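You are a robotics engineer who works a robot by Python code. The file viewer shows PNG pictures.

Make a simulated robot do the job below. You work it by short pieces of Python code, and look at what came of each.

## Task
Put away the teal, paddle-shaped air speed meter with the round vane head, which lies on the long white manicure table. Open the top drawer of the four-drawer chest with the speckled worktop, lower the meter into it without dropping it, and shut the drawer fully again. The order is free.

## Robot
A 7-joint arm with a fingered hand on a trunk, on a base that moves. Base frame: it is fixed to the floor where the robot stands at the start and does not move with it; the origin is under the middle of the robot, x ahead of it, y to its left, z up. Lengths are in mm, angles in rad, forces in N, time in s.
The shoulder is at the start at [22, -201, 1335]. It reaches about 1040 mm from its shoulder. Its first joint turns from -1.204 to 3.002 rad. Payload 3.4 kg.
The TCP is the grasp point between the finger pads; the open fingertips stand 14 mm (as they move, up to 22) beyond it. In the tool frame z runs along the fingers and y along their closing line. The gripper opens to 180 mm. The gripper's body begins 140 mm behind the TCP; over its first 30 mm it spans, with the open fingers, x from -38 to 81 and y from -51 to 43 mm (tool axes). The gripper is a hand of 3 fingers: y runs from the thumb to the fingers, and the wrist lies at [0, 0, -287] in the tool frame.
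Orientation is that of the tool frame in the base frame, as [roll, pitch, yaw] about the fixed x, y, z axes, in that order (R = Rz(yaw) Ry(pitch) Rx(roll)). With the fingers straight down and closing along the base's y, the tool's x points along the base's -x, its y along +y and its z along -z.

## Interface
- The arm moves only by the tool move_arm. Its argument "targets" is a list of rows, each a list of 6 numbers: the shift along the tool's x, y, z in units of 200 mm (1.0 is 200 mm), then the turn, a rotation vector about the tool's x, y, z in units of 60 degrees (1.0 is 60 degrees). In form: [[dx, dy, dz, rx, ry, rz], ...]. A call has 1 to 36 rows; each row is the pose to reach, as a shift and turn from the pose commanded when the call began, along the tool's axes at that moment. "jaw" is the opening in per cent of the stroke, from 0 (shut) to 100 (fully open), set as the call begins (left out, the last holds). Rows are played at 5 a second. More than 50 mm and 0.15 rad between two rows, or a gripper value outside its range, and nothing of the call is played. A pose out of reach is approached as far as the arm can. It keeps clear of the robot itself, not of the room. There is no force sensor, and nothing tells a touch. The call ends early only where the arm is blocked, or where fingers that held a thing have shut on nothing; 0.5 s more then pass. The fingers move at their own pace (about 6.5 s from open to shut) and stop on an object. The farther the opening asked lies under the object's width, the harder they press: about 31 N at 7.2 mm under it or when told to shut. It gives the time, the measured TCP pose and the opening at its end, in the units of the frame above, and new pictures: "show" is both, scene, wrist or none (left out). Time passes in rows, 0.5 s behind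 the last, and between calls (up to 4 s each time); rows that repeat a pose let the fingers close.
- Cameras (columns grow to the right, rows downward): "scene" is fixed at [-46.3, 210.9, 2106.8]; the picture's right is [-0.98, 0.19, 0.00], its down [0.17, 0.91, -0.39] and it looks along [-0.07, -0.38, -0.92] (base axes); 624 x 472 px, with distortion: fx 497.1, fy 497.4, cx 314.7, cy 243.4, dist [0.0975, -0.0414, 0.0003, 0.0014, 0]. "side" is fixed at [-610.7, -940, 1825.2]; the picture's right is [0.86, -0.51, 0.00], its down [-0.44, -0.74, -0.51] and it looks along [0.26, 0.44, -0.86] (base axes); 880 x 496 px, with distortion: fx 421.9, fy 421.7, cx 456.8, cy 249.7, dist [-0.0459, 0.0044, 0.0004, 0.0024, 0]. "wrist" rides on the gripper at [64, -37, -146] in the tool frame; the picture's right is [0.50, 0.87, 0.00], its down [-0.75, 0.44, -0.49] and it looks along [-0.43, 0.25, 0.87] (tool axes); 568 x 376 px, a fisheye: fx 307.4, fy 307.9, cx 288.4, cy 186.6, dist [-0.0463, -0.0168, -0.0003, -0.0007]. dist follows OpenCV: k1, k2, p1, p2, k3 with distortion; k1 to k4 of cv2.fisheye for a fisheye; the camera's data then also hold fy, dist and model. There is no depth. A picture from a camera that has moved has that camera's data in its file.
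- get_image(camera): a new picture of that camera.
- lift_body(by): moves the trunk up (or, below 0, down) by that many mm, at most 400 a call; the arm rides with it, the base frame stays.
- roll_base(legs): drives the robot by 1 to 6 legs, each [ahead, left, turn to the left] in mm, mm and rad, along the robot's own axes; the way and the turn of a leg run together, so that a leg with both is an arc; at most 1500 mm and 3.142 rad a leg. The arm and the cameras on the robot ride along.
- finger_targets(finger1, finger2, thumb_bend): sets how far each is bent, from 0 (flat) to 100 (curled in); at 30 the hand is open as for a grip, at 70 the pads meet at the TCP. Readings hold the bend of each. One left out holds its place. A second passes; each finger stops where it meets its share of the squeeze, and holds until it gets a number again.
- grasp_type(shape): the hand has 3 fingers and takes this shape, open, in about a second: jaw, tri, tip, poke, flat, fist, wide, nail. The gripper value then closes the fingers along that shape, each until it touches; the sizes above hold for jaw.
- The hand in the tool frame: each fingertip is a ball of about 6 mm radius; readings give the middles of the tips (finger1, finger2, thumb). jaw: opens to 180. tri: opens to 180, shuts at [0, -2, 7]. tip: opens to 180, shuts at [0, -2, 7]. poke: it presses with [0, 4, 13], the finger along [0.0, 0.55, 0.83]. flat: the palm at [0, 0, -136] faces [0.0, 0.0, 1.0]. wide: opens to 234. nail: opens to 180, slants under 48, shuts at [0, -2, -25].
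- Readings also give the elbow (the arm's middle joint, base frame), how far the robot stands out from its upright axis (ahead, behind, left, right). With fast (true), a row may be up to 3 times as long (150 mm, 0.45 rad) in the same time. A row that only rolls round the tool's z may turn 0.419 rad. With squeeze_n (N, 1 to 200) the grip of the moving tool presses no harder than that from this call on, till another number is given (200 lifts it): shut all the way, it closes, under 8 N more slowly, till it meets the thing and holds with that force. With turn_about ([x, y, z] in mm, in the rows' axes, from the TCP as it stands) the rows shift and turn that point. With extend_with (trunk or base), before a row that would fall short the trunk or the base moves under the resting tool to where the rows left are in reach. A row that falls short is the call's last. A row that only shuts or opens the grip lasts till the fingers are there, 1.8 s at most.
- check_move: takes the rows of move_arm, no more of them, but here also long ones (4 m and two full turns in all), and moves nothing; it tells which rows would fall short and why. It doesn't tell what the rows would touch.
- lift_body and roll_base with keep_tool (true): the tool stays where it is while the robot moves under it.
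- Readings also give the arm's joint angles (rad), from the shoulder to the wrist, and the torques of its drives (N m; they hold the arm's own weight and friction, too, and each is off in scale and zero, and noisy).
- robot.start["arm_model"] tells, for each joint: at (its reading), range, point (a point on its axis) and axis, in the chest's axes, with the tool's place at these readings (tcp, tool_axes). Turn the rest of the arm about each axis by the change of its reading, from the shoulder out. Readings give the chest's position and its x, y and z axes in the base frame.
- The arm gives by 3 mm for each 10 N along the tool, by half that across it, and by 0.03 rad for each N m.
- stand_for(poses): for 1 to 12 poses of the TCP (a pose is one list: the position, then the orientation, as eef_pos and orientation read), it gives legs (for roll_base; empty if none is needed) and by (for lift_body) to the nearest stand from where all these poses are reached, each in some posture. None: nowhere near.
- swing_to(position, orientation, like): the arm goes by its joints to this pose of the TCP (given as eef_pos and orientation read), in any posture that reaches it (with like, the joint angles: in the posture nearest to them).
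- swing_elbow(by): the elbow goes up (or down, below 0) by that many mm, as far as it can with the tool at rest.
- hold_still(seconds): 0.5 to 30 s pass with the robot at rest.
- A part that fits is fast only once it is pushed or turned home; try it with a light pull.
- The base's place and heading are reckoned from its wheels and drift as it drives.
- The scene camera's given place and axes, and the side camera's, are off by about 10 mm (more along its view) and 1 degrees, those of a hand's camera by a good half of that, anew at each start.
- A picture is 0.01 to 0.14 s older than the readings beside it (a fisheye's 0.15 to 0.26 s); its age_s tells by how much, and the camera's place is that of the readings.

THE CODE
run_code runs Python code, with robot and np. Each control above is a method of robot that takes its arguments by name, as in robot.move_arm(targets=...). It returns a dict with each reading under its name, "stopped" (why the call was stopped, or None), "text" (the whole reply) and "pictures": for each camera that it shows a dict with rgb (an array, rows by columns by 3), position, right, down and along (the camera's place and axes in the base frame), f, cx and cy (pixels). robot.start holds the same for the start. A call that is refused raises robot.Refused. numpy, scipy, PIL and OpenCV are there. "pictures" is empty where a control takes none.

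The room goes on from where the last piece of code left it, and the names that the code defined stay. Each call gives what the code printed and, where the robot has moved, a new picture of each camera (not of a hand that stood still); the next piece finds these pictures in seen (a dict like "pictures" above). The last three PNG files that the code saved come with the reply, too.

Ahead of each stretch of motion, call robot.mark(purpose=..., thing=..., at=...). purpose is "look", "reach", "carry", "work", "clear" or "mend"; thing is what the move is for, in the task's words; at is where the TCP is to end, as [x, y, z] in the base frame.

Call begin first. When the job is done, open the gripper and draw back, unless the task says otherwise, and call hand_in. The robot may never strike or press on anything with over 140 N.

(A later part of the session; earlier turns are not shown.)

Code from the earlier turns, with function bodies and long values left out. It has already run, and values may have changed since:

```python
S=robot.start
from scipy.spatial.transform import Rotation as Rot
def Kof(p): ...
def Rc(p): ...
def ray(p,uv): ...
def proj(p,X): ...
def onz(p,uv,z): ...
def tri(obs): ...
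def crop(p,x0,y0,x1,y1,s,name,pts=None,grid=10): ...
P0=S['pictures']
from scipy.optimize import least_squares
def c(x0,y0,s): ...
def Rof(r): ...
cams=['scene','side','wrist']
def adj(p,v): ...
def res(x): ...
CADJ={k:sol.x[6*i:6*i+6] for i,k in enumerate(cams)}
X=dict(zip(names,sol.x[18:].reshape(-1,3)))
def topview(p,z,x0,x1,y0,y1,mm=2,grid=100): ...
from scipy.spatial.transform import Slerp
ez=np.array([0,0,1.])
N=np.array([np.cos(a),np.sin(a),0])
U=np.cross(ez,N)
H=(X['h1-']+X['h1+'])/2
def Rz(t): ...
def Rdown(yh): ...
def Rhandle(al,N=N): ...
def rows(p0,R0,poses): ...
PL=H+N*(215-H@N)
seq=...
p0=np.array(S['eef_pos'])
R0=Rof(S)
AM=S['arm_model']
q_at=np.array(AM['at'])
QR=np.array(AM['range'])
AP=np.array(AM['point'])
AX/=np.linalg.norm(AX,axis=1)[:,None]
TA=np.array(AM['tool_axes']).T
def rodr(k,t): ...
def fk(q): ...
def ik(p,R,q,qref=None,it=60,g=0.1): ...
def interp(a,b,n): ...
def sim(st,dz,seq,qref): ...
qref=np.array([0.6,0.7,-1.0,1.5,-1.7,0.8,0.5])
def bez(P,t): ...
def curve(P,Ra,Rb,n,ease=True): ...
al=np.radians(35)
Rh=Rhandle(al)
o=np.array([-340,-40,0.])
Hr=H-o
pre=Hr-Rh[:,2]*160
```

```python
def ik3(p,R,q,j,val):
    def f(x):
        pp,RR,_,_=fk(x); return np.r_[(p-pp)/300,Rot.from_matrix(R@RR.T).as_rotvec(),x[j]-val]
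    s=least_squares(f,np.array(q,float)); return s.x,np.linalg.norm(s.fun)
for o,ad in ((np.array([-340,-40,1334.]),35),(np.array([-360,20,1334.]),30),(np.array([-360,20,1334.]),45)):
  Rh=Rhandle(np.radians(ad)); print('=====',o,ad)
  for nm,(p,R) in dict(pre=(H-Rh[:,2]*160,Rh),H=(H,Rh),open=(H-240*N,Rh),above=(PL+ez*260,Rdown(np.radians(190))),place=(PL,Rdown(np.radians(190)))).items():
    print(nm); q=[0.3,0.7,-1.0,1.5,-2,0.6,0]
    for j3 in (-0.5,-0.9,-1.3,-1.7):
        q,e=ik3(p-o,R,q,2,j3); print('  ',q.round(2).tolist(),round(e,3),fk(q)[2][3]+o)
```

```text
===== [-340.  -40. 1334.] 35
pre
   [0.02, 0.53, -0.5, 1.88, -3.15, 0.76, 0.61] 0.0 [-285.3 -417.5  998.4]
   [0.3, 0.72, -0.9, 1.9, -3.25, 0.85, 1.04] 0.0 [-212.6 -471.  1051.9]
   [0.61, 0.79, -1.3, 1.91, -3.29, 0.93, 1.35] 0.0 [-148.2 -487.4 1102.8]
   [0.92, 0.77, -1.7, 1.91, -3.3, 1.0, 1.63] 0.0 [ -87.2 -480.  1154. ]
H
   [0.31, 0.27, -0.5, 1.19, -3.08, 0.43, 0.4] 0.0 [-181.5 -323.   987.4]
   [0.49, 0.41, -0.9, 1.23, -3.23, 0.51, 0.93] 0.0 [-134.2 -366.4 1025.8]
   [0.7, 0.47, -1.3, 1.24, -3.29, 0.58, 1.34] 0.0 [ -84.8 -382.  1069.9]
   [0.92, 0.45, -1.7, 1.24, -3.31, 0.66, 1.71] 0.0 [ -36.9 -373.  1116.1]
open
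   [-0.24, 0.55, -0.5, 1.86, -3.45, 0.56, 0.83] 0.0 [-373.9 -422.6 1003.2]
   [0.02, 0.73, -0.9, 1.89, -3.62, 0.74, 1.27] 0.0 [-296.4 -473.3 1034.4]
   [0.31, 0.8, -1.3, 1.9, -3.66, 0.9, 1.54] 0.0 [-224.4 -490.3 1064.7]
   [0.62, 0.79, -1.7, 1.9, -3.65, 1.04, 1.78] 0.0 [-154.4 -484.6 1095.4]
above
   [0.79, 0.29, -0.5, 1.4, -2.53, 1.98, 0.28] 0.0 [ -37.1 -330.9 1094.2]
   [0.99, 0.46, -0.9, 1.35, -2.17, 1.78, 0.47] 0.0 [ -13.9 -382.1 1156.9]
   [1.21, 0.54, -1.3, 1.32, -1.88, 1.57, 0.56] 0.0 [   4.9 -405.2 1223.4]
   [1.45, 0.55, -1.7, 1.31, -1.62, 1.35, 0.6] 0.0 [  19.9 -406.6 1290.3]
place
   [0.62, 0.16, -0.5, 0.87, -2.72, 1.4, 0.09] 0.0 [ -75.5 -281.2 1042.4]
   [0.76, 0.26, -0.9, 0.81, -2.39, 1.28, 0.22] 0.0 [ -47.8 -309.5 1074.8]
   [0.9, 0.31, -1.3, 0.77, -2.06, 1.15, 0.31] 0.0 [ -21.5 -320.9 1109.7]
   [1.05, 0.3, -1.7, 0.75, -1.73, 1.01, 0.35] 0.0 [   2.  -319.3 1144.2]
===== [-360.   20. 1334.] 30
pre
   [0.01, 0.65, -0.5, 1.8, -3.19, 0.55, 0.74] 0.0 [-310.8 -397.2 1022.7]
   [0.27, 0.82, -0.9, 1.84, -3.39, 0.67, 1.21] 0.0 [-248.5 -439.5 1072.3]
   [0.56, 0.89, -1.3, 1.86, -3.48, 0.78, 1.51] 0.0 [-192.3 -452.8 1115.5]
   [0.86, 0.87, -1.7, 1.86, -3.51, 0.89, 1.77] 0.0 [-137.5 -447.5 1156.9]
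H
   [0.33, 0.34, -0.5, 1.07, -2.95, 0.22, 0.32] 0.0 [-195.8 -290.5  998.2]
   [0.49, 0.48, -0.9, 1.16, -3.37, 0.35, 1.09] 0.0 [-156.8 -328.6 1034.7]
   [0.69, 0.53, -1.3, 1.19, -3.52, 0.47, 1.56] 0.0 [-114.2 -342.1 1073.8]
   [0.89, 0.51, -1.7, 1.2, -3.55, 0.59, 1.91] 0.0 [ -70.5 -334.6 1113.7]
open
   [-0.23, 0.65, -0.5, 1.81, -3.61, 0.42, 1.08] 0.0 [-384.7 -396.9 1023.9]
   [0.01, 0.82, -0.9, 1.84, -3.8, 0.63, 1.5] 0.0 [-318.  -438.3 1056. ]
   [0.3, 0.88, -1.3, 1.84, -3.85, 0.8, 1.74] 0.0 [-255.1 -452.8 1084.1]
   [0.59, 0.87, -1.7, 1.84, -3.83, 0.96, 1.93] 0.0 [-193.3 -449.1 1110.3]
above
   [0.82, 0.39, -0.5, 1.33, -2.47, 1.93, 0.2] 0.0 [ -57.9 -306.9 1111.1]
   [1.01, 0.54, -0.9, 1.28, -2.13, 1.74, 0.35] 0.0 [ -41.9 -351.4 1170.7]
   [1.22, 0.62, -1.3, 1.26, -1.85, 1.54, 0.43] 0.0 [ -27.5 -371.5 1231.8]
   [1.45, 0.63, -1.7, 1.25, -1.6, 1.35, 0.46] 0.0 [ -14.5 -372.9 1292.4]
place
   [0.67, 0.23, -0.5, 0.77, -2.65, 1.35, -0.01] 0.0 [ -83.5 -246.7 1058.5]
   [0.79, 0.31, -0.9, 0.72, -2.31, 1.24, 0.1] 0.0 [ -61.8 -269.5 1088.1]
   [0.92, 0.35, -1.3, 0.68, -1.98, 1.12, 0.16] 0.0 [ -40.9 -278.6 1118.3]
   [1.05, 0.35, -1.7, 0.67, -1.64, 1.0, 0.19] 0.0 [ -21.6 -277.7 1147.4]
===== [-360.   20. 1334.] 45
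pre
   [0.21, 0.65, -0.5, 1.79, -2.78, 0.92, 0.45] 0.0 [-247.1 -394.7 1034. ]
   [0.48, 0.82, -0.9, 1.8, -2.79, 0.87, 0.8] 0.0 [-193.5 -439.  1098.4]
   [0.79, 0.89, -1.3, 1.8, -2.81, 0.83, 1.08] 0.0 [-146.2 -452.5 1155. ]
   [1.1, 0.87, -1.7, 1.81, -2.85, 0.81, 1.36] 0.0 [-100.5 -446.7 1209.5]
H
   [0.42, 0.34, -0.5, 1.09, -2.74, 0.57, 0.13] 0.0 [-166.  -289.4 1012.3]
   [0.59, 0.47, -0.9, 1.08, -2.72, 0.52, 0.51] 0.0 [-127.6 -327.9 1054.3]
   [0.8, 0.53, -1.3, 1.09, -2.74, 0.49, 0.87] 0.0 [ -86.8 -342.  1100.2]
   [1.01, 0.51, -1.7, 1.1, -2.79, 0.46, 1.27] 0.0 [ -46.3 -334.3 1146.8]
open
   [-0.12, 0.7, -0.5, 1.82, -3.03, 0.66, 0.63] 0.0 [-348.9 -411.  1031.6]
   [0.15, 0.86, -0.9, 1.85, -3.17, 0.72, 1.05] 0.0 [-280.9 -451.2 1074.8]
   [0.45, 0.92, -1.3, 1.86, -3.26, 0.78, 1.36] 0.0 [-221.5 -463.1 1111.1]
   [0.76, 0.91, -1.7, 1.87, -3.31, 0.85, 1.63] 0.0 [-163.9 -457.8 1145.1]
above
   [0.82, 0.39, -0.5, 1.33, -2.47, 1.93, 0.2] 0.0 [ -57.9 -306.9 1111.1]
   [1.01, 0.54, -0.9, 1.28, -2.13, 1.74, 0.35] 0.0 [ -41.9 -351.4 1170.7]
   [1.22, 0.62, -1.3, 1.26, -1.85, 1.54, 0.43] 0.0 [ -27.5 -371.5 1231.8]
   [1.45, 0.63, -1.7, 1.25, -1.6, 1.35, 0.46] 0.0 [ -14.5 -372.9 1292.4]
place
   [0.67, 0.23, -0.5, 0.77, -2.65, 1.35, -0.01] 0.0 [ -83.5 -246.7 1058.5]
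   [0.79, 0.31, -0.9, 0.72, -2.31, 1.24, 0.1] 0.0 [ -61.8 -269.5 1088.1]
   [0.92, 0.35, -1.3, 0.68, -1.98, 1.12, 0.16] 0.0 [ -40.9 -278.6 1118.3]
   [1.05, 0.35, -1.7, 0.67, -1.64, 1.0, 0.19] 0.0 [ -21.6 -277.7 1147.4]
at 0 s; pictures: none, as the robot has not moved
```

```python
F=np.diag([-1,-1,1.])
def table(o,hd,ad,flip,j3s=(-0.5,-0.9,-1.3)):
  Rh=Rhandle(np.radians(ad))@(F if flip else np.eye(3)); print('=====',o,hd,ad,flip); T=Rz(np.radians(hd)); o=np.array(o,float)
  Rd=Rdown(np.radians(10 if flip else 190))
  for nm,(p,R) in dict(pre=(H-Rh[:,2]*160,Rh),H=(H,Rh),open=(H-240*N,Rh),back=(H-240*N-Rh[:,2]*50,Rh),above=(PL+ez*260,Rd),place=(PL,Rd)).items():
    print(nm); q=[0.3,0.7,-1.0,1.5,0.3,-0.8,0.5] if flip else [0.3,0.7,-1.0,1.5,-2,0.6,0]
    for j3 in j3s:
        q,e=ik3(T.T@(p-o),T.T@R,q,2,j3); print('  ',q.round(2).tolist(),round(e,3),T@fk(q)[2][3]+o)
        if nm=='pre' and j3==j3s[1]: qq=q.copy()
  for t in np.linspace(0,1,6):
        pp,RR,pts,_=fk(q_at+(qq-q_at)*t); print(T@pp+o,T@pts[3]+o,T@RR[:,2])
table([-340,-20,1334],0,35,True)
table([-330,230,1334],0,45,False,(-0.1,-0.5,-0.9))
```

```text
===== [-340, -20, 1334] 0 35 True
pre
   [-0.15, 0.3, -0.5, 1.83, -0.29, -0.68, 0.61] 0.0 [-347.8 -313.   963.6]
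   [0.07, 0.62, -0.9, 1.8, -0.45, -0.74, 1.2] 0.0 [-277.7 -419.4 1012.3]
   [0.36, 0.78, -1.3, 1.79, -0.5, -0.82, 1.57] 0.0 [-209.9 -464.  1064.4]
H
   [0.2, 0.11, -0.5, 1.14, -0.35, -0.38, 0.66] 0.0 [-218.3 -242.1  964.9]
   [0.33, 0.33, -0.9, 1.11, -0.54, -0.41, 1.28] 0.0 [-181.6 -314.3  990.5]
   [0.52, 0.45, -1.3, 1.1, -0.59, -0.48, 1.72] 0.0 [-135.3 -355.4 1029.1]
open
   [-0.37, 0.37, -0.5, 1.66, -0.79, -0.38, 1.11] 0.0 [-426.5 -339.2  985.9]
   [-0.15, 0.66, -0.9, 1.64, -0.94, -0.58, 1.64] 0.0 [-348.2 -430.6 1017.7]
   [0.13, 0.79, -1.3, 1.64, -0.91, -0.76, 1.9] 0.0 [-276.  -466.9 1048.3]
back
   [-0.48, 0.44, -0.5, 1.81, -0.82, -0.43, 1.15] 0.0 [-460.5 -364.5 1008.5]
   [-0.24, 0.74, -0.9, 1.79, -0.95, -0.66, 1.65] 0.0 [-372.6 -456.6 1040.3]
   [0.06, 0.87, -1.3, 1.79, -0.93, -0.83, 1.88] 0.0 [-298.  -490.2 1067.8]
above
   [0.66, 0.14, -0.5, 1.62, 0.48, -2.12, 0.43] 0.0 [ -64.5 -253.1 1050.8]
   [0.86, 0.44, -0.9, 1.69, 0.95, -1.89, 0.75] 0.0 [ -37.7 -356.9 1117.7]
   [1.13, 0.59, -1.3, 1.72, 1.22, -1.63, 0.89] 0.0 [ -13.7 -403.2 1201.9]
place
   [0.51, 0.03, -0.5, 1.04, 0.27, -1.48, 0.24] 0.0 [-108.8 -210.9 1013.8]
   [0.61, 0.22, -0.9, 1.11, 0.61, -1.41, 0.46] 0.0 [ -86.  -275.8 1036.6]
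   [0.79, 0.35, -1.3, 1.16, 0.91, -1.26, 0.64] 0.0 [ -51.7 -317.2 1080.4]
[  21.9 -384.1 1047.8] [-264.  -591.6 1385.6] [ 0. -0. -1.]
[  70.1 -285.4 1017.1] [-300.7 -597.5 1305.2] [ 0.2  0.5 -0.8]
[ 147.5 -234.1 1021. ] [-320.3 -581.5 1219.8] [ 0.5  0.7 -0.5]
[ 218.4 -228.7  994. ] [-321.5 -544.5 1137.5] [ 0.8  0.6 -0.3]
[ 249.5 -213.3  906.5] [-306.1 -489.3 1066.2] [ 0.9  0.3 -0.3]
[ 221.3 -143.5  791.2] [-277.7 -419.4 1012.3] [ 0.8  0.1 -0.6]
===== [-330, 230, 1334] 0 45 False
pre
   [-0.1, 0.85, -0.1, 1.62, -2.21, 0.65, -0.12] 0.0 [-304.5 -252.8 1080.5]
   [0.09, 1.1, -0.5, 1.62, -2.23, 0.46, 0.21] 0.0 [-266.4 -301.1 1154.6]
   [0.39, 1.22, -0.9, 1.63, -2.34, 0.38, 0.49] 0.0 [-234.4 -316.3 1200.2]
H
   [0.27, 0.46, -0.1, 0.96, -2.13, 0.56, -0.71] 0.0 [-189.7 -132.5 1011. ]
   [0.35, 0.63, -0.5, 0.94, -1.93, 0.4, -0.54] 0.0 [-175.5 -179.9 1046.8]
   [0.49, 0.75, -0.9, 0.93, -1.73, 0.25, -0.42] 0.0 [-152.8 -208.3 1083.4]
open
   [-0.42, 0.81, -0.1, 1.51, -1.91, 0.27, -0.51] 0.0 [-392.2 -242.  1080.9]
   [-0.37, 0.97, -0.5, 1.61, -0.44, -0.18, -1.8] 0.0 [-370.  -272.  1111.4]
   [-0.08, 1.16, -0.9, 1.51, -1.18, -0.21, -0.8] 0.0 [-306.7 -307.6 1161.3]
back
   [-0.57, 1.03, -0.1, 1.68, -2.19, 0.19, -0.02] 0.0 [-393.8 -292.6 1151.7]
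   [-0.31, 1.29, -0.5, 1.85, -3.15, 0.28, 1.2] 0.0 [-322.8 -328.9 1212.3]
   [0.0, 1.36, -0.9, 1.9, -3.41, 0.36, 1.55] 0.0 [-291.5 -334.6 1232.2]
above
   [0.63, 0.59, -0.1, 1.36, -2.55, 1.98, -0.21] 0.0 [ -95.3 -175.7 1097.1]
   [0.76, 0.8, -0.5, 1.31, -2.2, 1.79, -0.03] 0.0 [ -98.5 -229.  1154.7]
   [0.96, 0.92, -0.9, 1.28, -1.95, 1.61, 0.05] 0.0 [ -94.5 -255.8 1208.7]
place
   [0.54, 0.41, -0.1, 0.81, -2.72, 1.38, -0.39] 0.0 [-102.8 -117.  1050. ]
   [0.62, 0.54, -0.5, 0.75, -2.39, 1.27, -0.28] 0.0 [ -92.1 -149.9 1079.1]
   [0.74, 0.62, -0.9, 0.71, -2.08, 1.16, -0.2] 0.0 [ -76.9 -168.7 1108.6]
[  31.9 -134.1 1047.8] [-254.  -341.6 1385.6] [ 0. -0. -1.]
[  85.8 -168.3 1002.3] [-276.9 -347.6 1342.4] [ 0.2  0.  -1. ]
[ 131.1 -194.5  953.6] [-290.  -346.5 1294.9] [ 0.3  0.  -0.9]
[ 170.2 -202.6  902.9] [-292.5 -338.2 1245.9] [ 0.5  0.1 -0.9]
[ 205.7 -185.7  854.1] [-284.4 -322.9 1198.2] [ 0.6  0.1 -0.8]
[ 239.  -140.3  812.6] [-266.4 -301.1 1154.6] [ 0.7  0.1 -0.7]
at 0 s; pictures: none, as the robot has not moved
```

```python
al=np.radians(35); Rh=Rhandle(al)@F
pre=H-Rh[:,2]*170
robot.mark(purpose="reach",thing="top drawer handle",at=H.round().tolist())
r=robot.roll_base(legs=[[-340,-20,0]]); print(r['text'])
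R1=r; P1={k:robot.get_image(camera=k)['pictures'][k] for k in cams}
if r['stopped'] is None:
    r=robot.swing_to(position=pre.tolist(),orientation=Rot.from_matrix(Rh).as_euler('xyz').tolist(),like=[0.15,0.68,-1.02,1.83,-0.47,-0.77,1.32]); print(r['text'])
R2=r
```

```text
time: 2.5
eef_pos: [22.3, -396.9, 1040.9]
orientation: [3.139, -0.001, -3.141]
grip_width: 179.9
shape: jaw
bend: [30.0, 30.0, 30.0]
fingertips: [[83.7, 47.8, 6.8], [-83.0, 48.7, 7.2], [-0.2, -96.0, 7.1]]
joint angles: [-0.48, 1.721, 0.387, 2.054, -1.503, 1.421, 2.112]
joint torques: [10.46, 13.71, 8.01, -0.32, 0.79, 0.0, 0.06]
elbow: [-263.1, -598.3, 1381.5]
trunk travel left (down, up): [-441.0, 101.0]
robot x, y, heading: [-341.4, -22.0, 0.004]
stands out: [457.0, 288.0, 265.0, 664.0]
chest position: [-340.1, -27.4, 1334.8]
chest axes: [[1.0, 0.0007, -0.0071], [-0.0007, 1.0, 0.0059], [0.0071, -0.0059, 1.0]]
time: 7.0
eef_pos: [212.4, -145.3, 797.7]
orientation: [2.181, -0.002, 1.748]
grip_width: 179.9
shape: jaw
bend: [30.0, 30.0, 30.0]
fingertips: [[83.7, 47.8, 6.8], [-83.0, 48.7, 7.2], [-0.2, -96.0, 7.1]]
joint angles: [0.15, 0.689, -1.026, 1.836, -0.476, -0.808, 1.309]
joint torques: [9.03, 5.72, 4.45, 6.96, -0.95, -0.02, 0.01]
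elbow: [-260.1, -444.3, 1027.7]
trunk travel left (down, up): [-441.0, 101.0]
robot x, y, heading: [-341.3, -22.0, 0.006]
stands out: [614.0, 287.0, 265.0, 512.0]
chest position: [-339.1, -24.7, 1334.6]
chest axes: [[1.0, 0.0009, -0.0073], [-0.0009, 1.0, 0.004], [0.0073, -0.004, 1.0]]
at 7 s; pictures: scene, wrist, side
```

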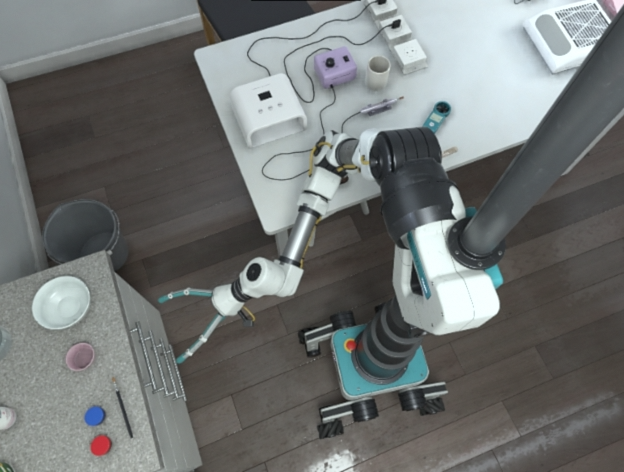

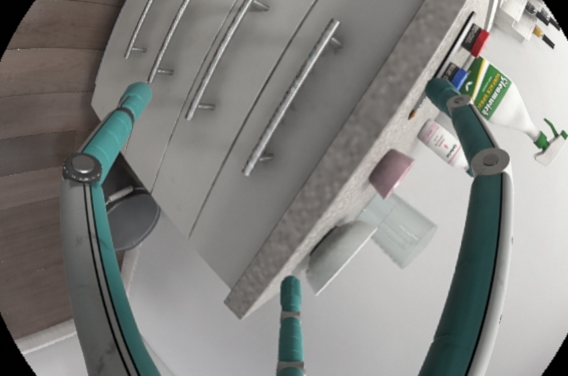

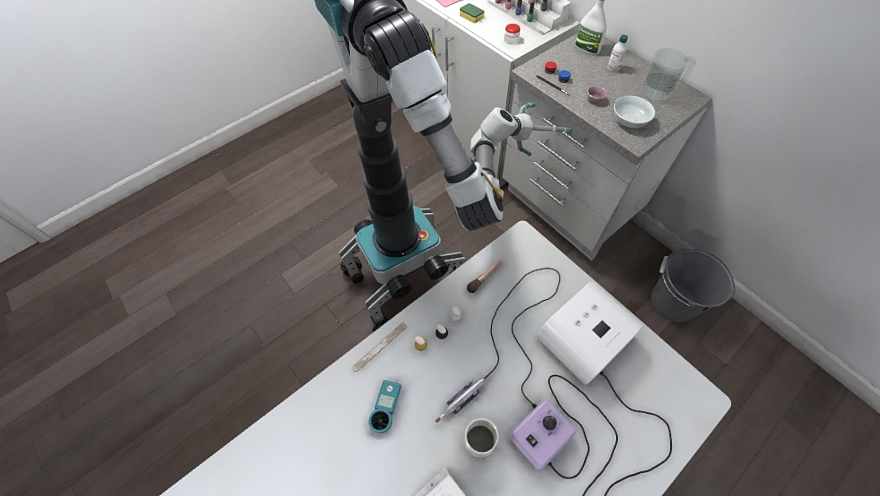

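```python
P2=dict(seen)
# wrist correction expressed in camera axes
Rw0=Rc(P0['wrist']); WADJ=np.r_[Rw0.T@CADJ['wrist'][:3],Rw0.T@CADJ['wrist'][3:]]
def fix(k,p):
    if k=='wrist':
        R=Rc(p); return adj(p,np.r_[R@WADJ[:3],R@WADJ[3:]])
    return adj(p,CADJ[k])
def tipsof(r): return np.array(r['eef_pos'])+np.array(r['fingertips'])@Rof(r).T
C2={k:fix(k,P2[k]) for k in cams}; C1={k:fix(k,P1[k]) for k in cams}
ks=['h1-','h1+','h2-','h3-','h4-','top_-y','bot-','btip']
print(proj(C2['wrist'],[X[k] for k in ks]))
crop(C2['wrist'],80,0,430,330,4,'a.png',proj(C2['wrist'],[X[k] for k in ks]),grid=20)
crop(C2['scene'],140,250,280,380,7,'b.png',proj(C2['scene'],tipsof(R2)))
crop(C2['side'],480,85,600,175,8,'c.png',proj(C2['side'],tipsof(R2)))
```

```text
[[246.6 173.3]
 [337.9  20.7]
 [189.9 119.1]
 [151.8  82.2]
 [127.2  57.8]
 [239.6 318.6]
 [ 92.  103.7]
 [410.9 118.5]]
at 7 s; pictures: a.png, b.png, c.png
```

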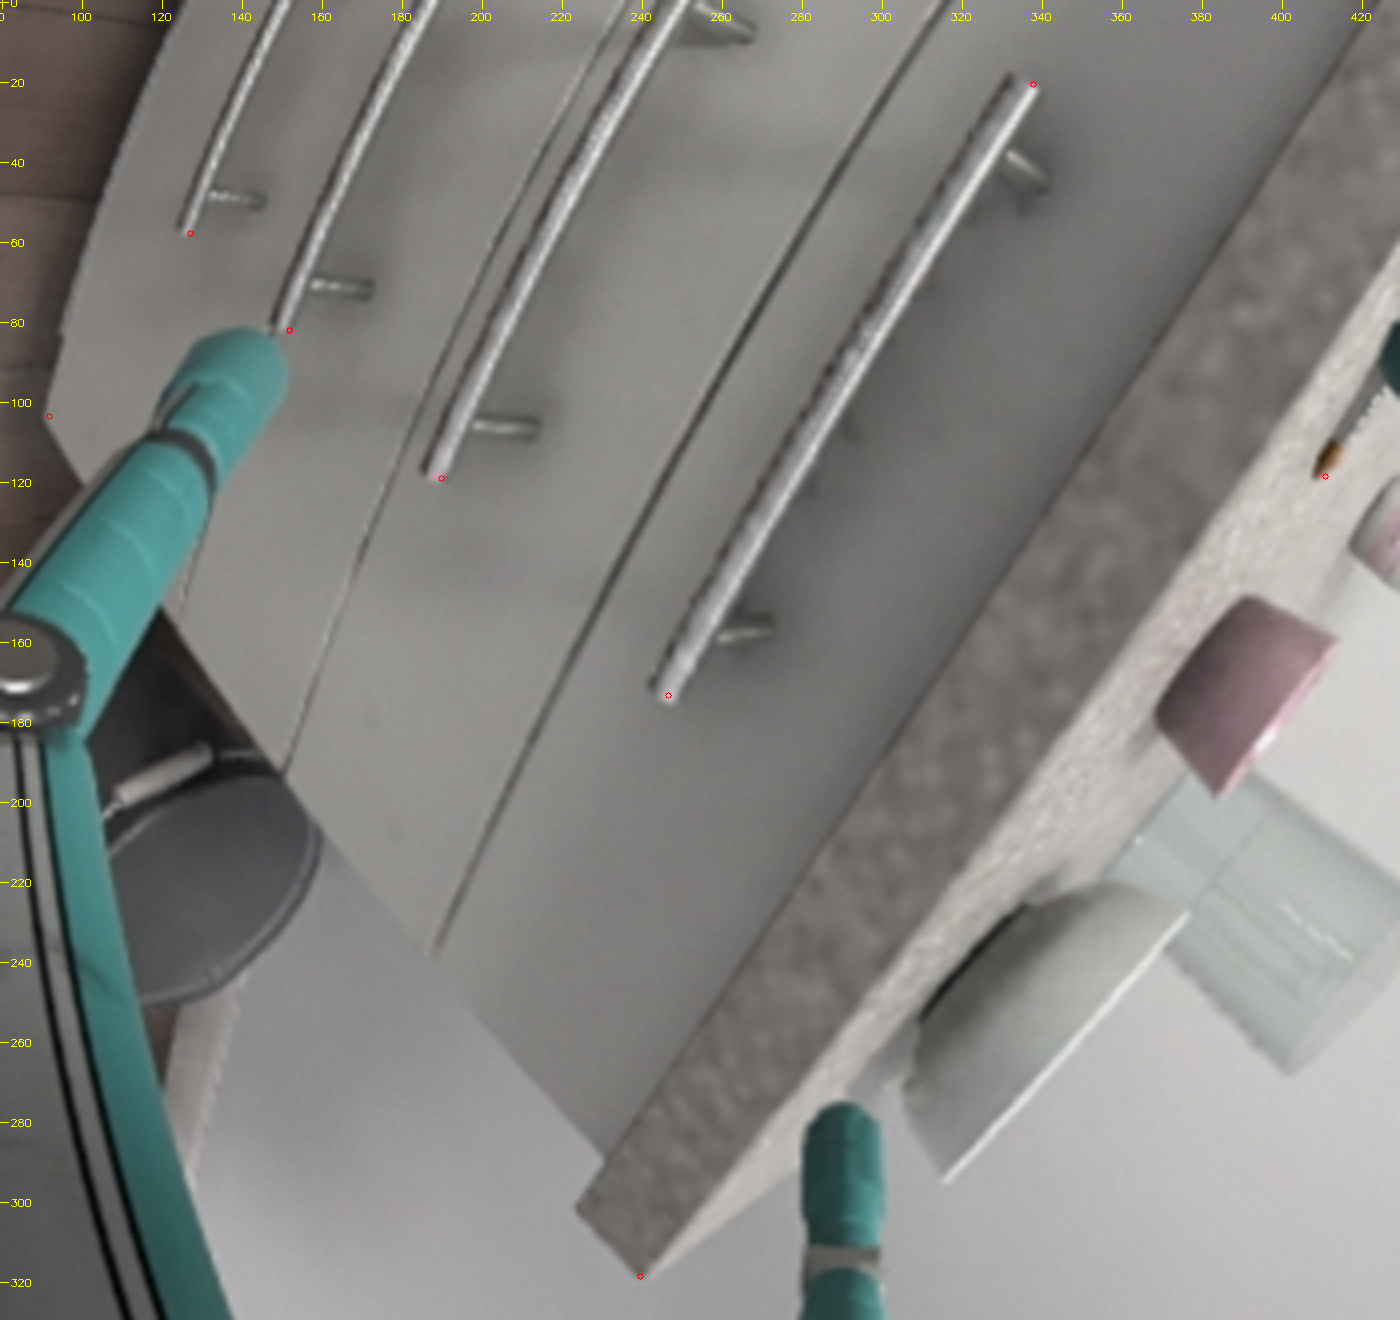

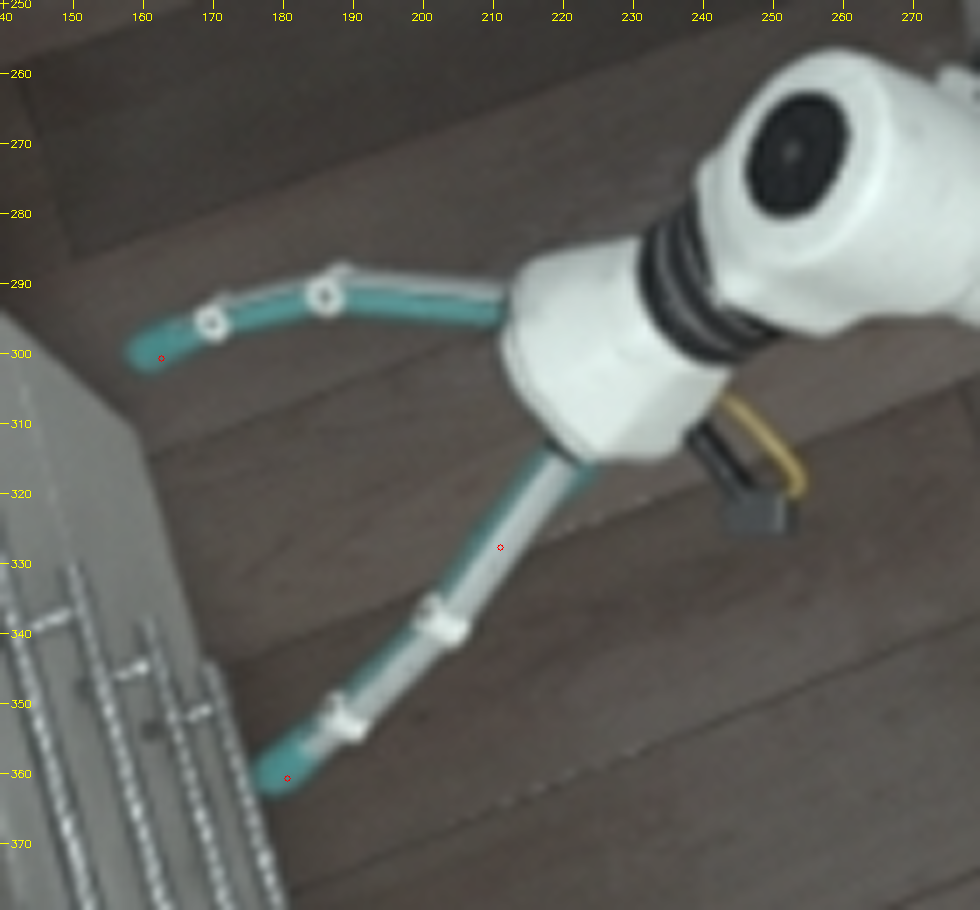

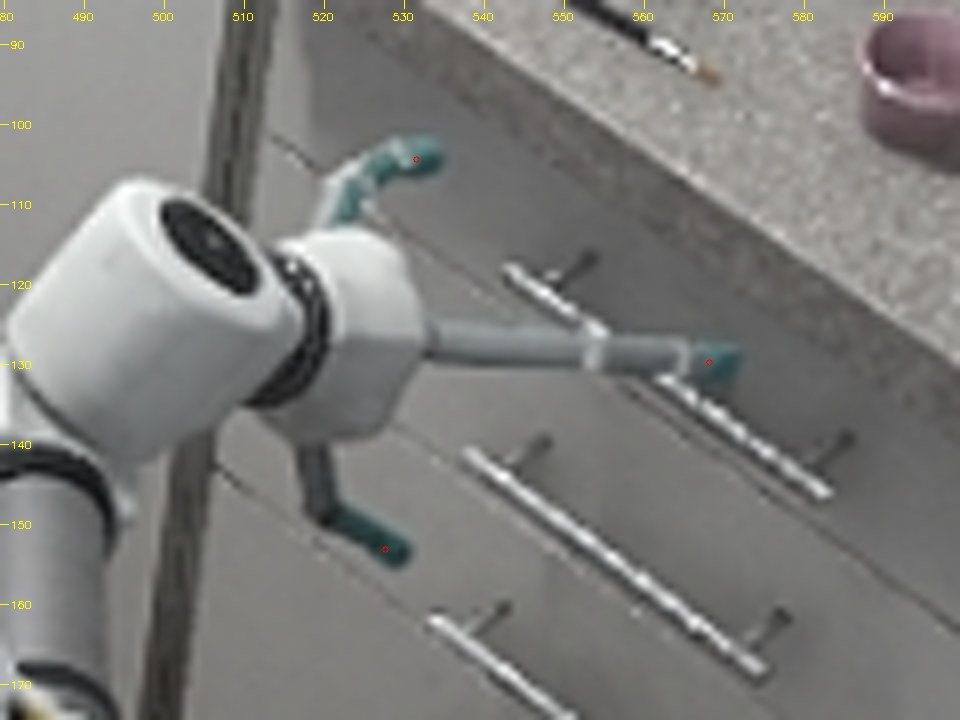

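```python
wa=c(80,0,4); nb=c(140,250,7); sc=c(480,85,8)
T2=tipsof(R2)
def fitdrift(r,C,tipobs,wobs):
    T=tipsof(r); b=np.array([*r['robot x, y, heading'][:2],0])
    def toW(x,p): return Rz(x[3])@(p-b)+b+x[:3]
    def toO(x,p): return Rz(-x[3])@(p-b-x[:3])+b
    def f(x):
        e=[]
        for k,i,uv in tipobs: e+=list((proj(C[k],toW(x,T[i]))[0]-uv)/.5)
        for P,uv in wobs: e+=list((proj(C['wrist'],toO(x,P))[0]-uv)/1.)
        return np.r_[e,x[:2]/10,x[2]/3,x[3]/.01]
    s=least_squares(f,np.zeros(4),x_scale=[1,1,1,.001]); print('drift',s.x[:3],round(np.degrees(s.x[3]),2),'res',s.fun)
    return (lambda p:toO(s.x,np.array(p,float))),(lambda p:toW(s.x,np.array(p,float))),s.x
toO,toW,dx=fitdrift(R2,C2,[('scene',1,nb(146,353)),('scene',0,nb(274,775)),('side',0,sc(425,157)),('side',1,sc(722,362)),('side',2,sc(395,551))],
  [(X['h1-'],wa(662,694)),(X['h1+'],wa(1024,82)),(X['h2-'],wa(433,477)),(X['h4-'],wa(186,233)),(X['top_-y'],wa(641,1280)),(X['btip'],wa(1325,463))])
Ho=toO(H); print(H,Ho)
for uv in (wa(772,627),wa(1043,183)):
    p=onz(C2['wrist'],uv,Ho[2]); print('post',(p-Ho)@N,(p-Ho)@U)
p=onz(C2['wrist'],wa(537,428),toO(X['h2-'])[2]); print('post2',(p-Ho)@N,(p-Ho)@U)
def onplane(p,uv,P,n):
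    o,d=ray(p,uv); return o+d*((P-o)@n)/(d@n)
print('gap',onplane(C2['wrist'],wa(720,380),Ho+35*N,N),'top under',onplane(C2['wrist'],wa(576,1208),toO(X['top_-y']),N))
crop(C1['wrist'],0,0,568,376,2,'a.png',proj(C1['wrist'],[X['button'],X['brush'],X['cap3']]),grid=20)
```

```text
drift [ 3.9 -2.3  0.5] 0.1 res [ 1.   1.3  0.6  0.6  0.1  0.1 -0.7 -0.4  0.  -0.9 -0.1 -0.7  1.6 -1.9  0.3 -0.9 -0.2 -1.1 -1.7 -0.3  0.3  1.7  0.4 -0.2  0.2  0.2]
[ 350.4 -120.5  699.4] [ 346.3 -119.4  699. ]
post 42.23512222852687 -80.9467426571627
post 40.21996477276489 78.4158649428556
post2 39.56719537743592 -80.62630594533765
gap [ 385.2 -138.2  642.5] top under [ 405.2 -407.3  764.2]
at 7 s; pictures: a.png
```

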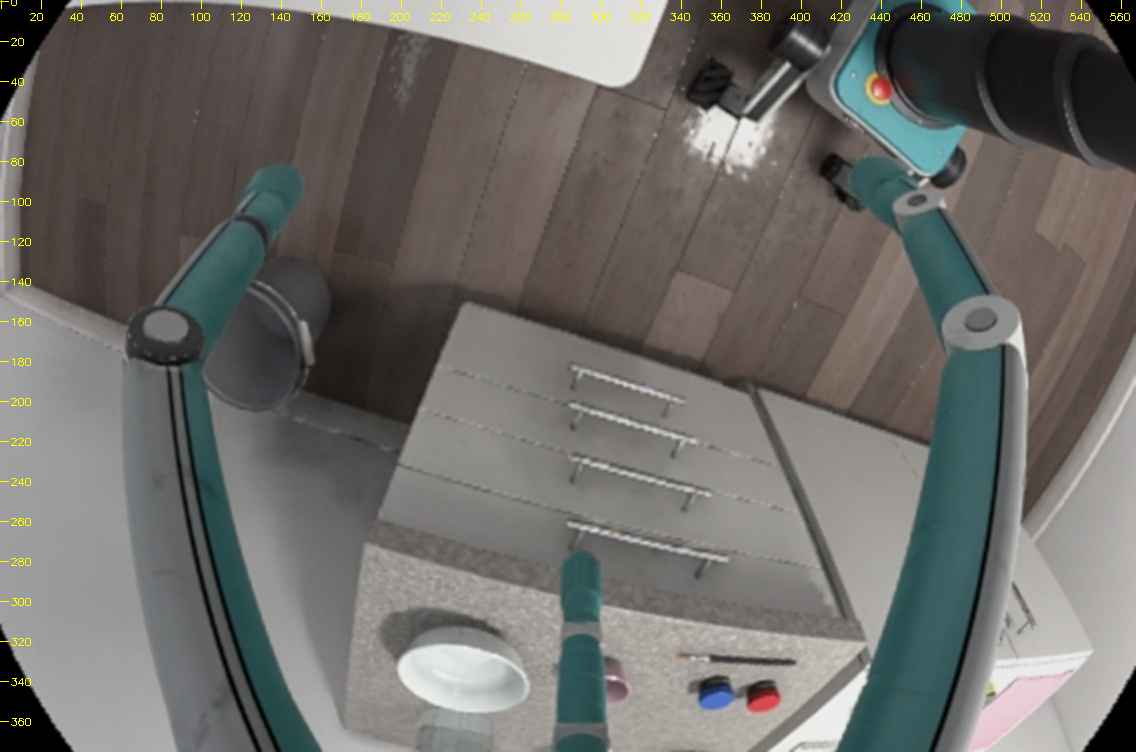

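```python
CMD=[pre.copy(),Rh.copy()]
def brief(r):
    for k in ('stopped','time','eef_pos','orientation','grip_width','bend','fingertips','joint angles','joint torques','elbow','robot x, y, heading'): print(k,r.get(k))
    ex=[l for l in r['text'].split('\n') if l.split(':')[0] not in S]
    if ex: print(ex)
def go(ps,check=True,**kw):
    rw=rows(CMD[0],CMD[1],ps)
    if check:
        ck=robot.check_move(targets=rw); t=ck['text'].split('\n')[0]; print(t)
        if 'row ' in t and 'would fall short' in t: raise RuntimeError(t)
    r=robot.move_arm(targets=rw,**kw); CMD[0],CMD[1]=ps[-1][0].copy(),ps[-1][1].copy()
    brief(r); print('err',np.array(r['eef_pos'])-CMD[0]); return r
N=Rz(-dx[3])@N; U=np.cross(ez,N)
G=Ho+3.5*Rh[:,1]+2*Rh[:,2]
robot.mark(purpose="reach",thing="top drawer handle",at=G.round().tolist())
R3=go(curve([CMD[0],G],Rh,Rh,26),jaw=29)
```

```text
every row is in reach
stopped None
time 12.6
eef_pos [349.2, -118.3, 701.1]
orientation [2.183, 0.001, 1.749]
grip_width 51.5
bend [59.0, 59.0, 59.0]
fingertips [[27.7, 15.8, 7.5], [-28.4, 15.7, 7.0], [-0.1, -32.3, 6.9]]
joint angles [0.374, 0.358, -0.998, 1.133, -0.546, -0.459, 1.368]
joint torques [15.07, 0.28, 3.57, 6.08, -0.81, 0.13, 0.08]
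elbow [-169.7, -332.0, 996.5]
robot x, y, heading [-341.3, -22.0, 0.004]
["joints allow a turn about the tool's z of: [3.665, -5.585]"]
err [-0.7  0.5  0.4]
at 13 s; pictures: scene, wrist, side
```

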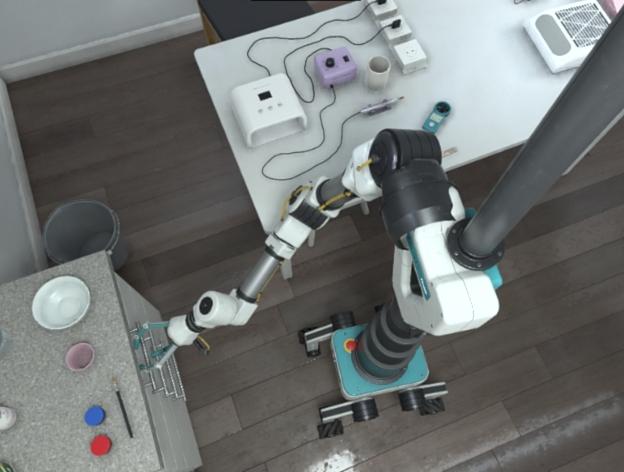

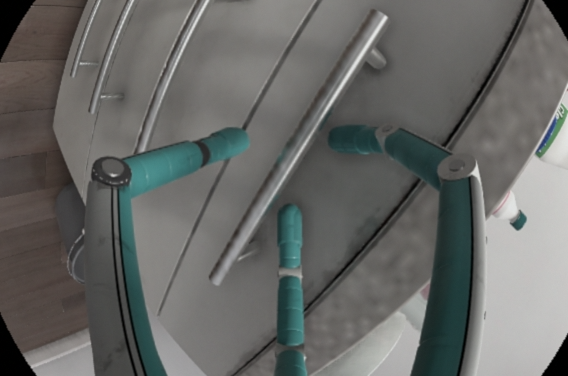

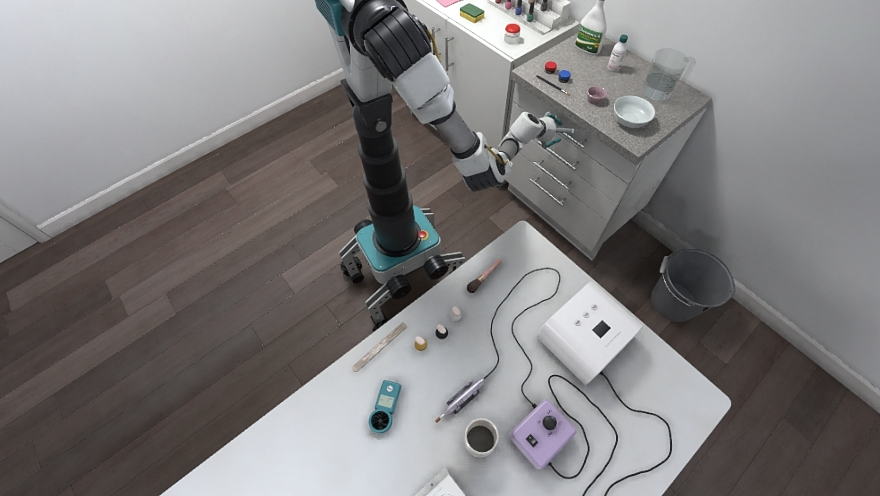

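```python
C3={k:fix(k,seen[k]) for k in cams}
print(proj(C3['wrist'],[toO(X['h1-']),toO(X['h1+'])]))
e1=tri([(C2['wrist'],wa(662,694)),(C3['wrist'],(214.5,281.5))]); e2=tri([(C2['wrist'],wa(1024,82)),(C3['wrist'],(380.5,13))]); print(e1,e2)
print(Rof(R3).T@((e1[0]+e2[0])/2-R3['eef_pos']))
crop(C3['wrist'],170,0,450,310,4,'a.png',proj(C3['wrist'],[toO(X['h1-']),toO(X['h1+']),Ho,*tipsof(R3)]),grid=20)
```

```text
[[215.1 284. ]
 [387.4  12.7]]
(array([ 369.3, -221.1,  696.3]), [0.6, 0.6]) (array([336. , -20.2, 693.7]), [1.0, 1.0])
[-2.9 -3.3  5.9]
at 13 s; pictures: a.png
```

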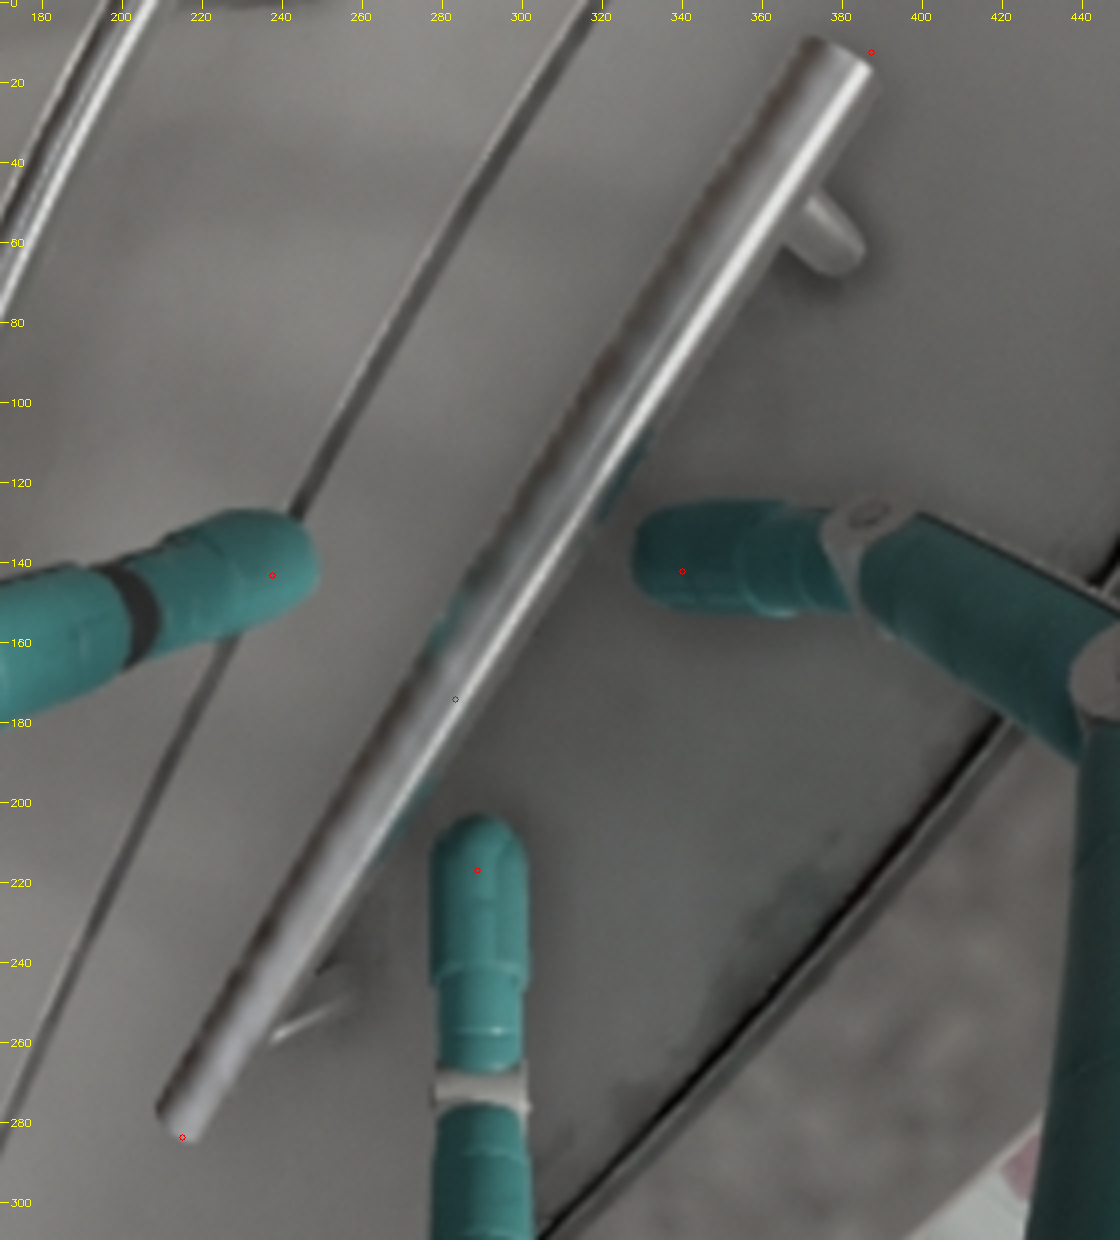

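```python
G=CMD[0]+8*Rh[:,2]
robot.mark(purpose="reach",thing="top drawer handle",at=G.round().tolist())
R4=go(curve([CMD[0],G],Rh,Rh,4)+[(G,Rh)]*5,jaw=0)
```

```text
every row is in reach
stopped None
time 15.2
eef_pos [357.2, -117.3, 694.1]
orientation [2.183, 0.001, 1.749]
grip_width 1.2
bend [71.0, 71.0, 73.0]
fingertips [[3.1, 2.0, 5.9], [-3.1, 1.6, 6.5], [0.1, -3.3, 6.0]]
joint angles [0.384, 0.335, -0.984, 1.08, -0.567, -0.429, 1.379]
joint torques [16.59, 0.01, 5.22, 7.25, -1.23, 0.19, 0.01]
elbow [-167.8, -322.4, 996.4]
robot x, y, heading [-341.3, -22.0, 0.006]
["joints allow a turn about the tool's z of: [3.665, -5.585]"]
err [ 0.8  0.3 -2. ]
at 15 s; pictures: scene, wrist, side
```

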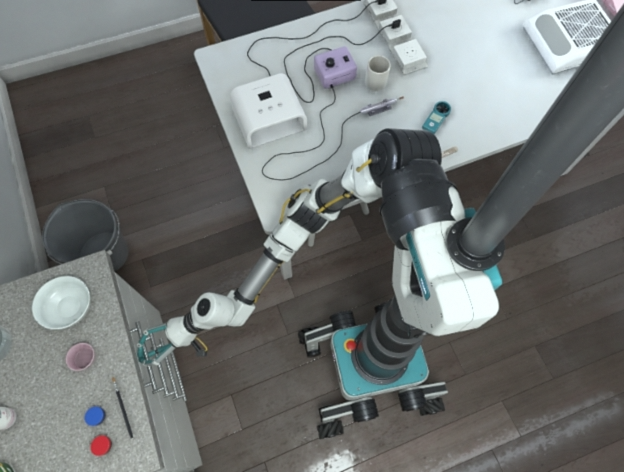

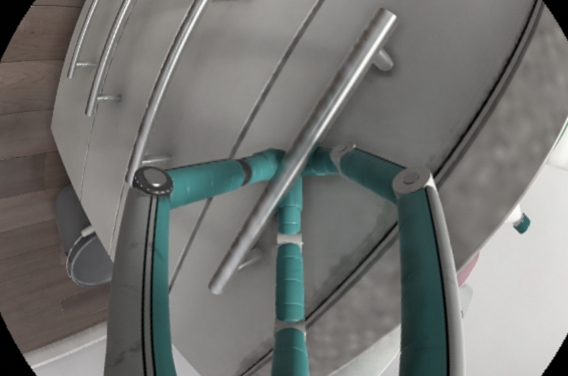

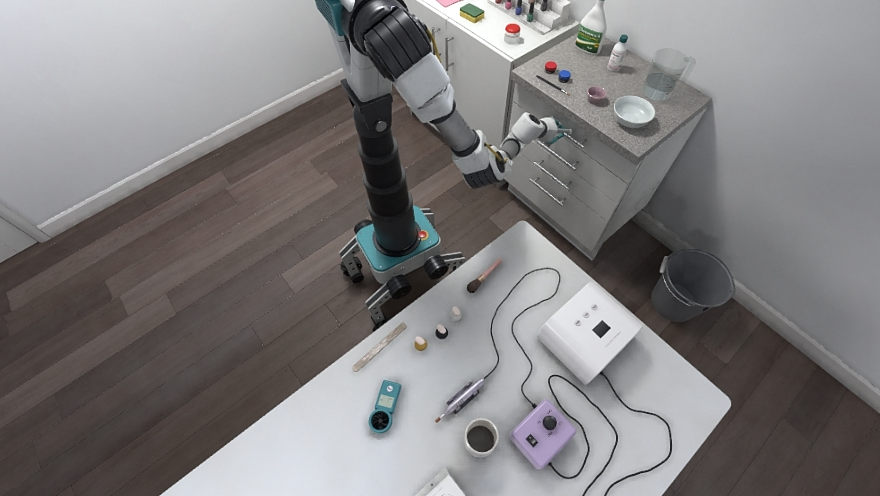

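```python
G0=CMD[0].copy()
G=G0-240*N
robot.mark(purpose="work",thing="top drawer",at=G.round().tolist())
ts=np.linspace(0,1,23)[1:]; ts=3*ts**2-2*ts**3
R5=go([(G0+(G-G0)*t,Rh) for t in ts])
```

```text
every row is in reach
stopped None
time 20.1
eef_pos [122.6, -158.2, 694.3]
orientation [2.183, 0.001, 1.749]
grip_width 1.4
bend [71.0, 71.0, 73.0]
fingertips [[3.1, 2.0, 5.9], [-3.1, 1.6, 6.5], [0.1, -4.0, 5.1]]
joint angles [-0.143, 0.611, -0.874, 1.623, -0.927, -0.579, 1.583]
joint torques [4.24, 6.31, 4.3, 9.2, -1.54, -0.44, 0.05]
elbow [-346.6, -424.2, 1007.7]
robot x, y, heading [-341.3, -22.0, 0.006]
["joints allow a turn about the tool's z of: [3.491, -5.411]"]
err [ 2.6  1.1 -1.8]
at 20 s; pictures: scene, wrist, side
```

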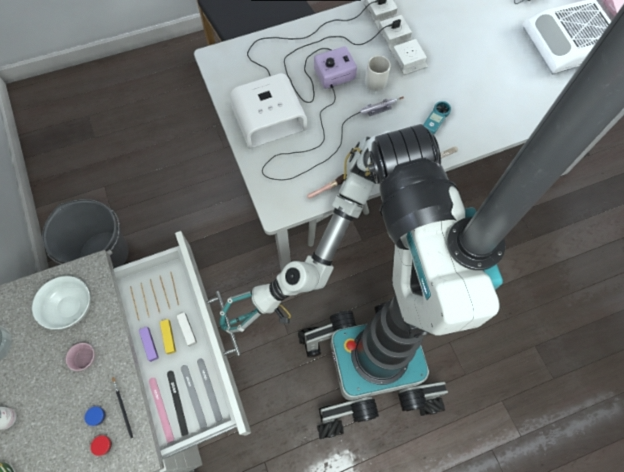

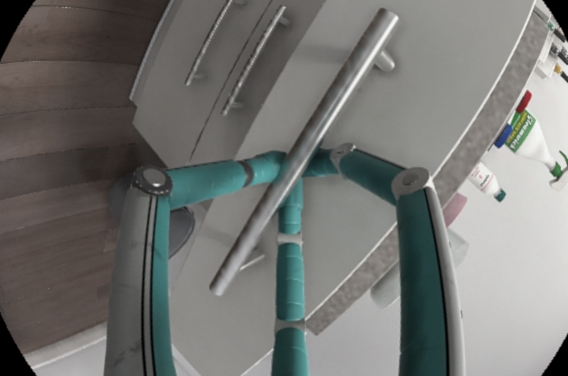

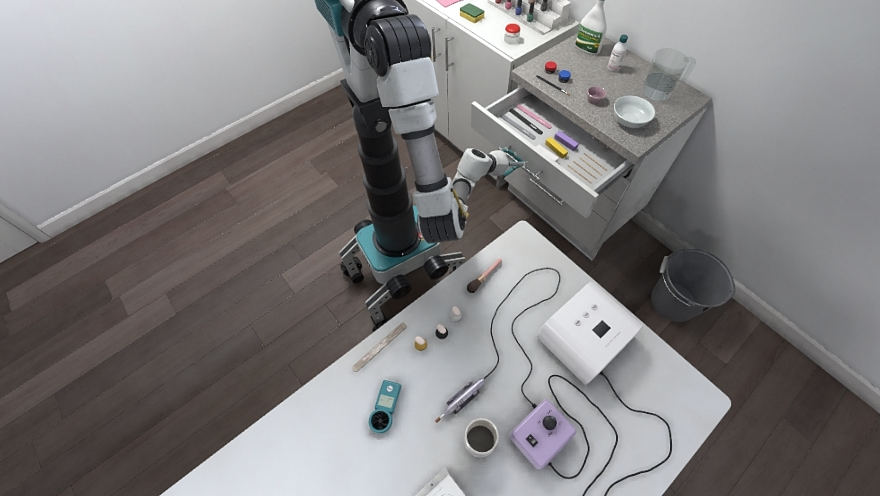

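```python
def avgpic(k,n=6):
    ps=[robot.get_image(camera=k)['pictures'][k] for _ in range(n)]
    p=dict(ps[-1]); p['rgb']=np.mean([q['rgb'] for q in ps],0).round().astype(np.uint8); return fix(k,p)
C5={k:avgpic(k) for k in cams}
crop(C5['scene'],100,220,265,465,5,'a.png')
crop(C5['side'],465,75,645,225,7,'b.png')
```

```text
at 20 s; pictures: a.png, b.png
```

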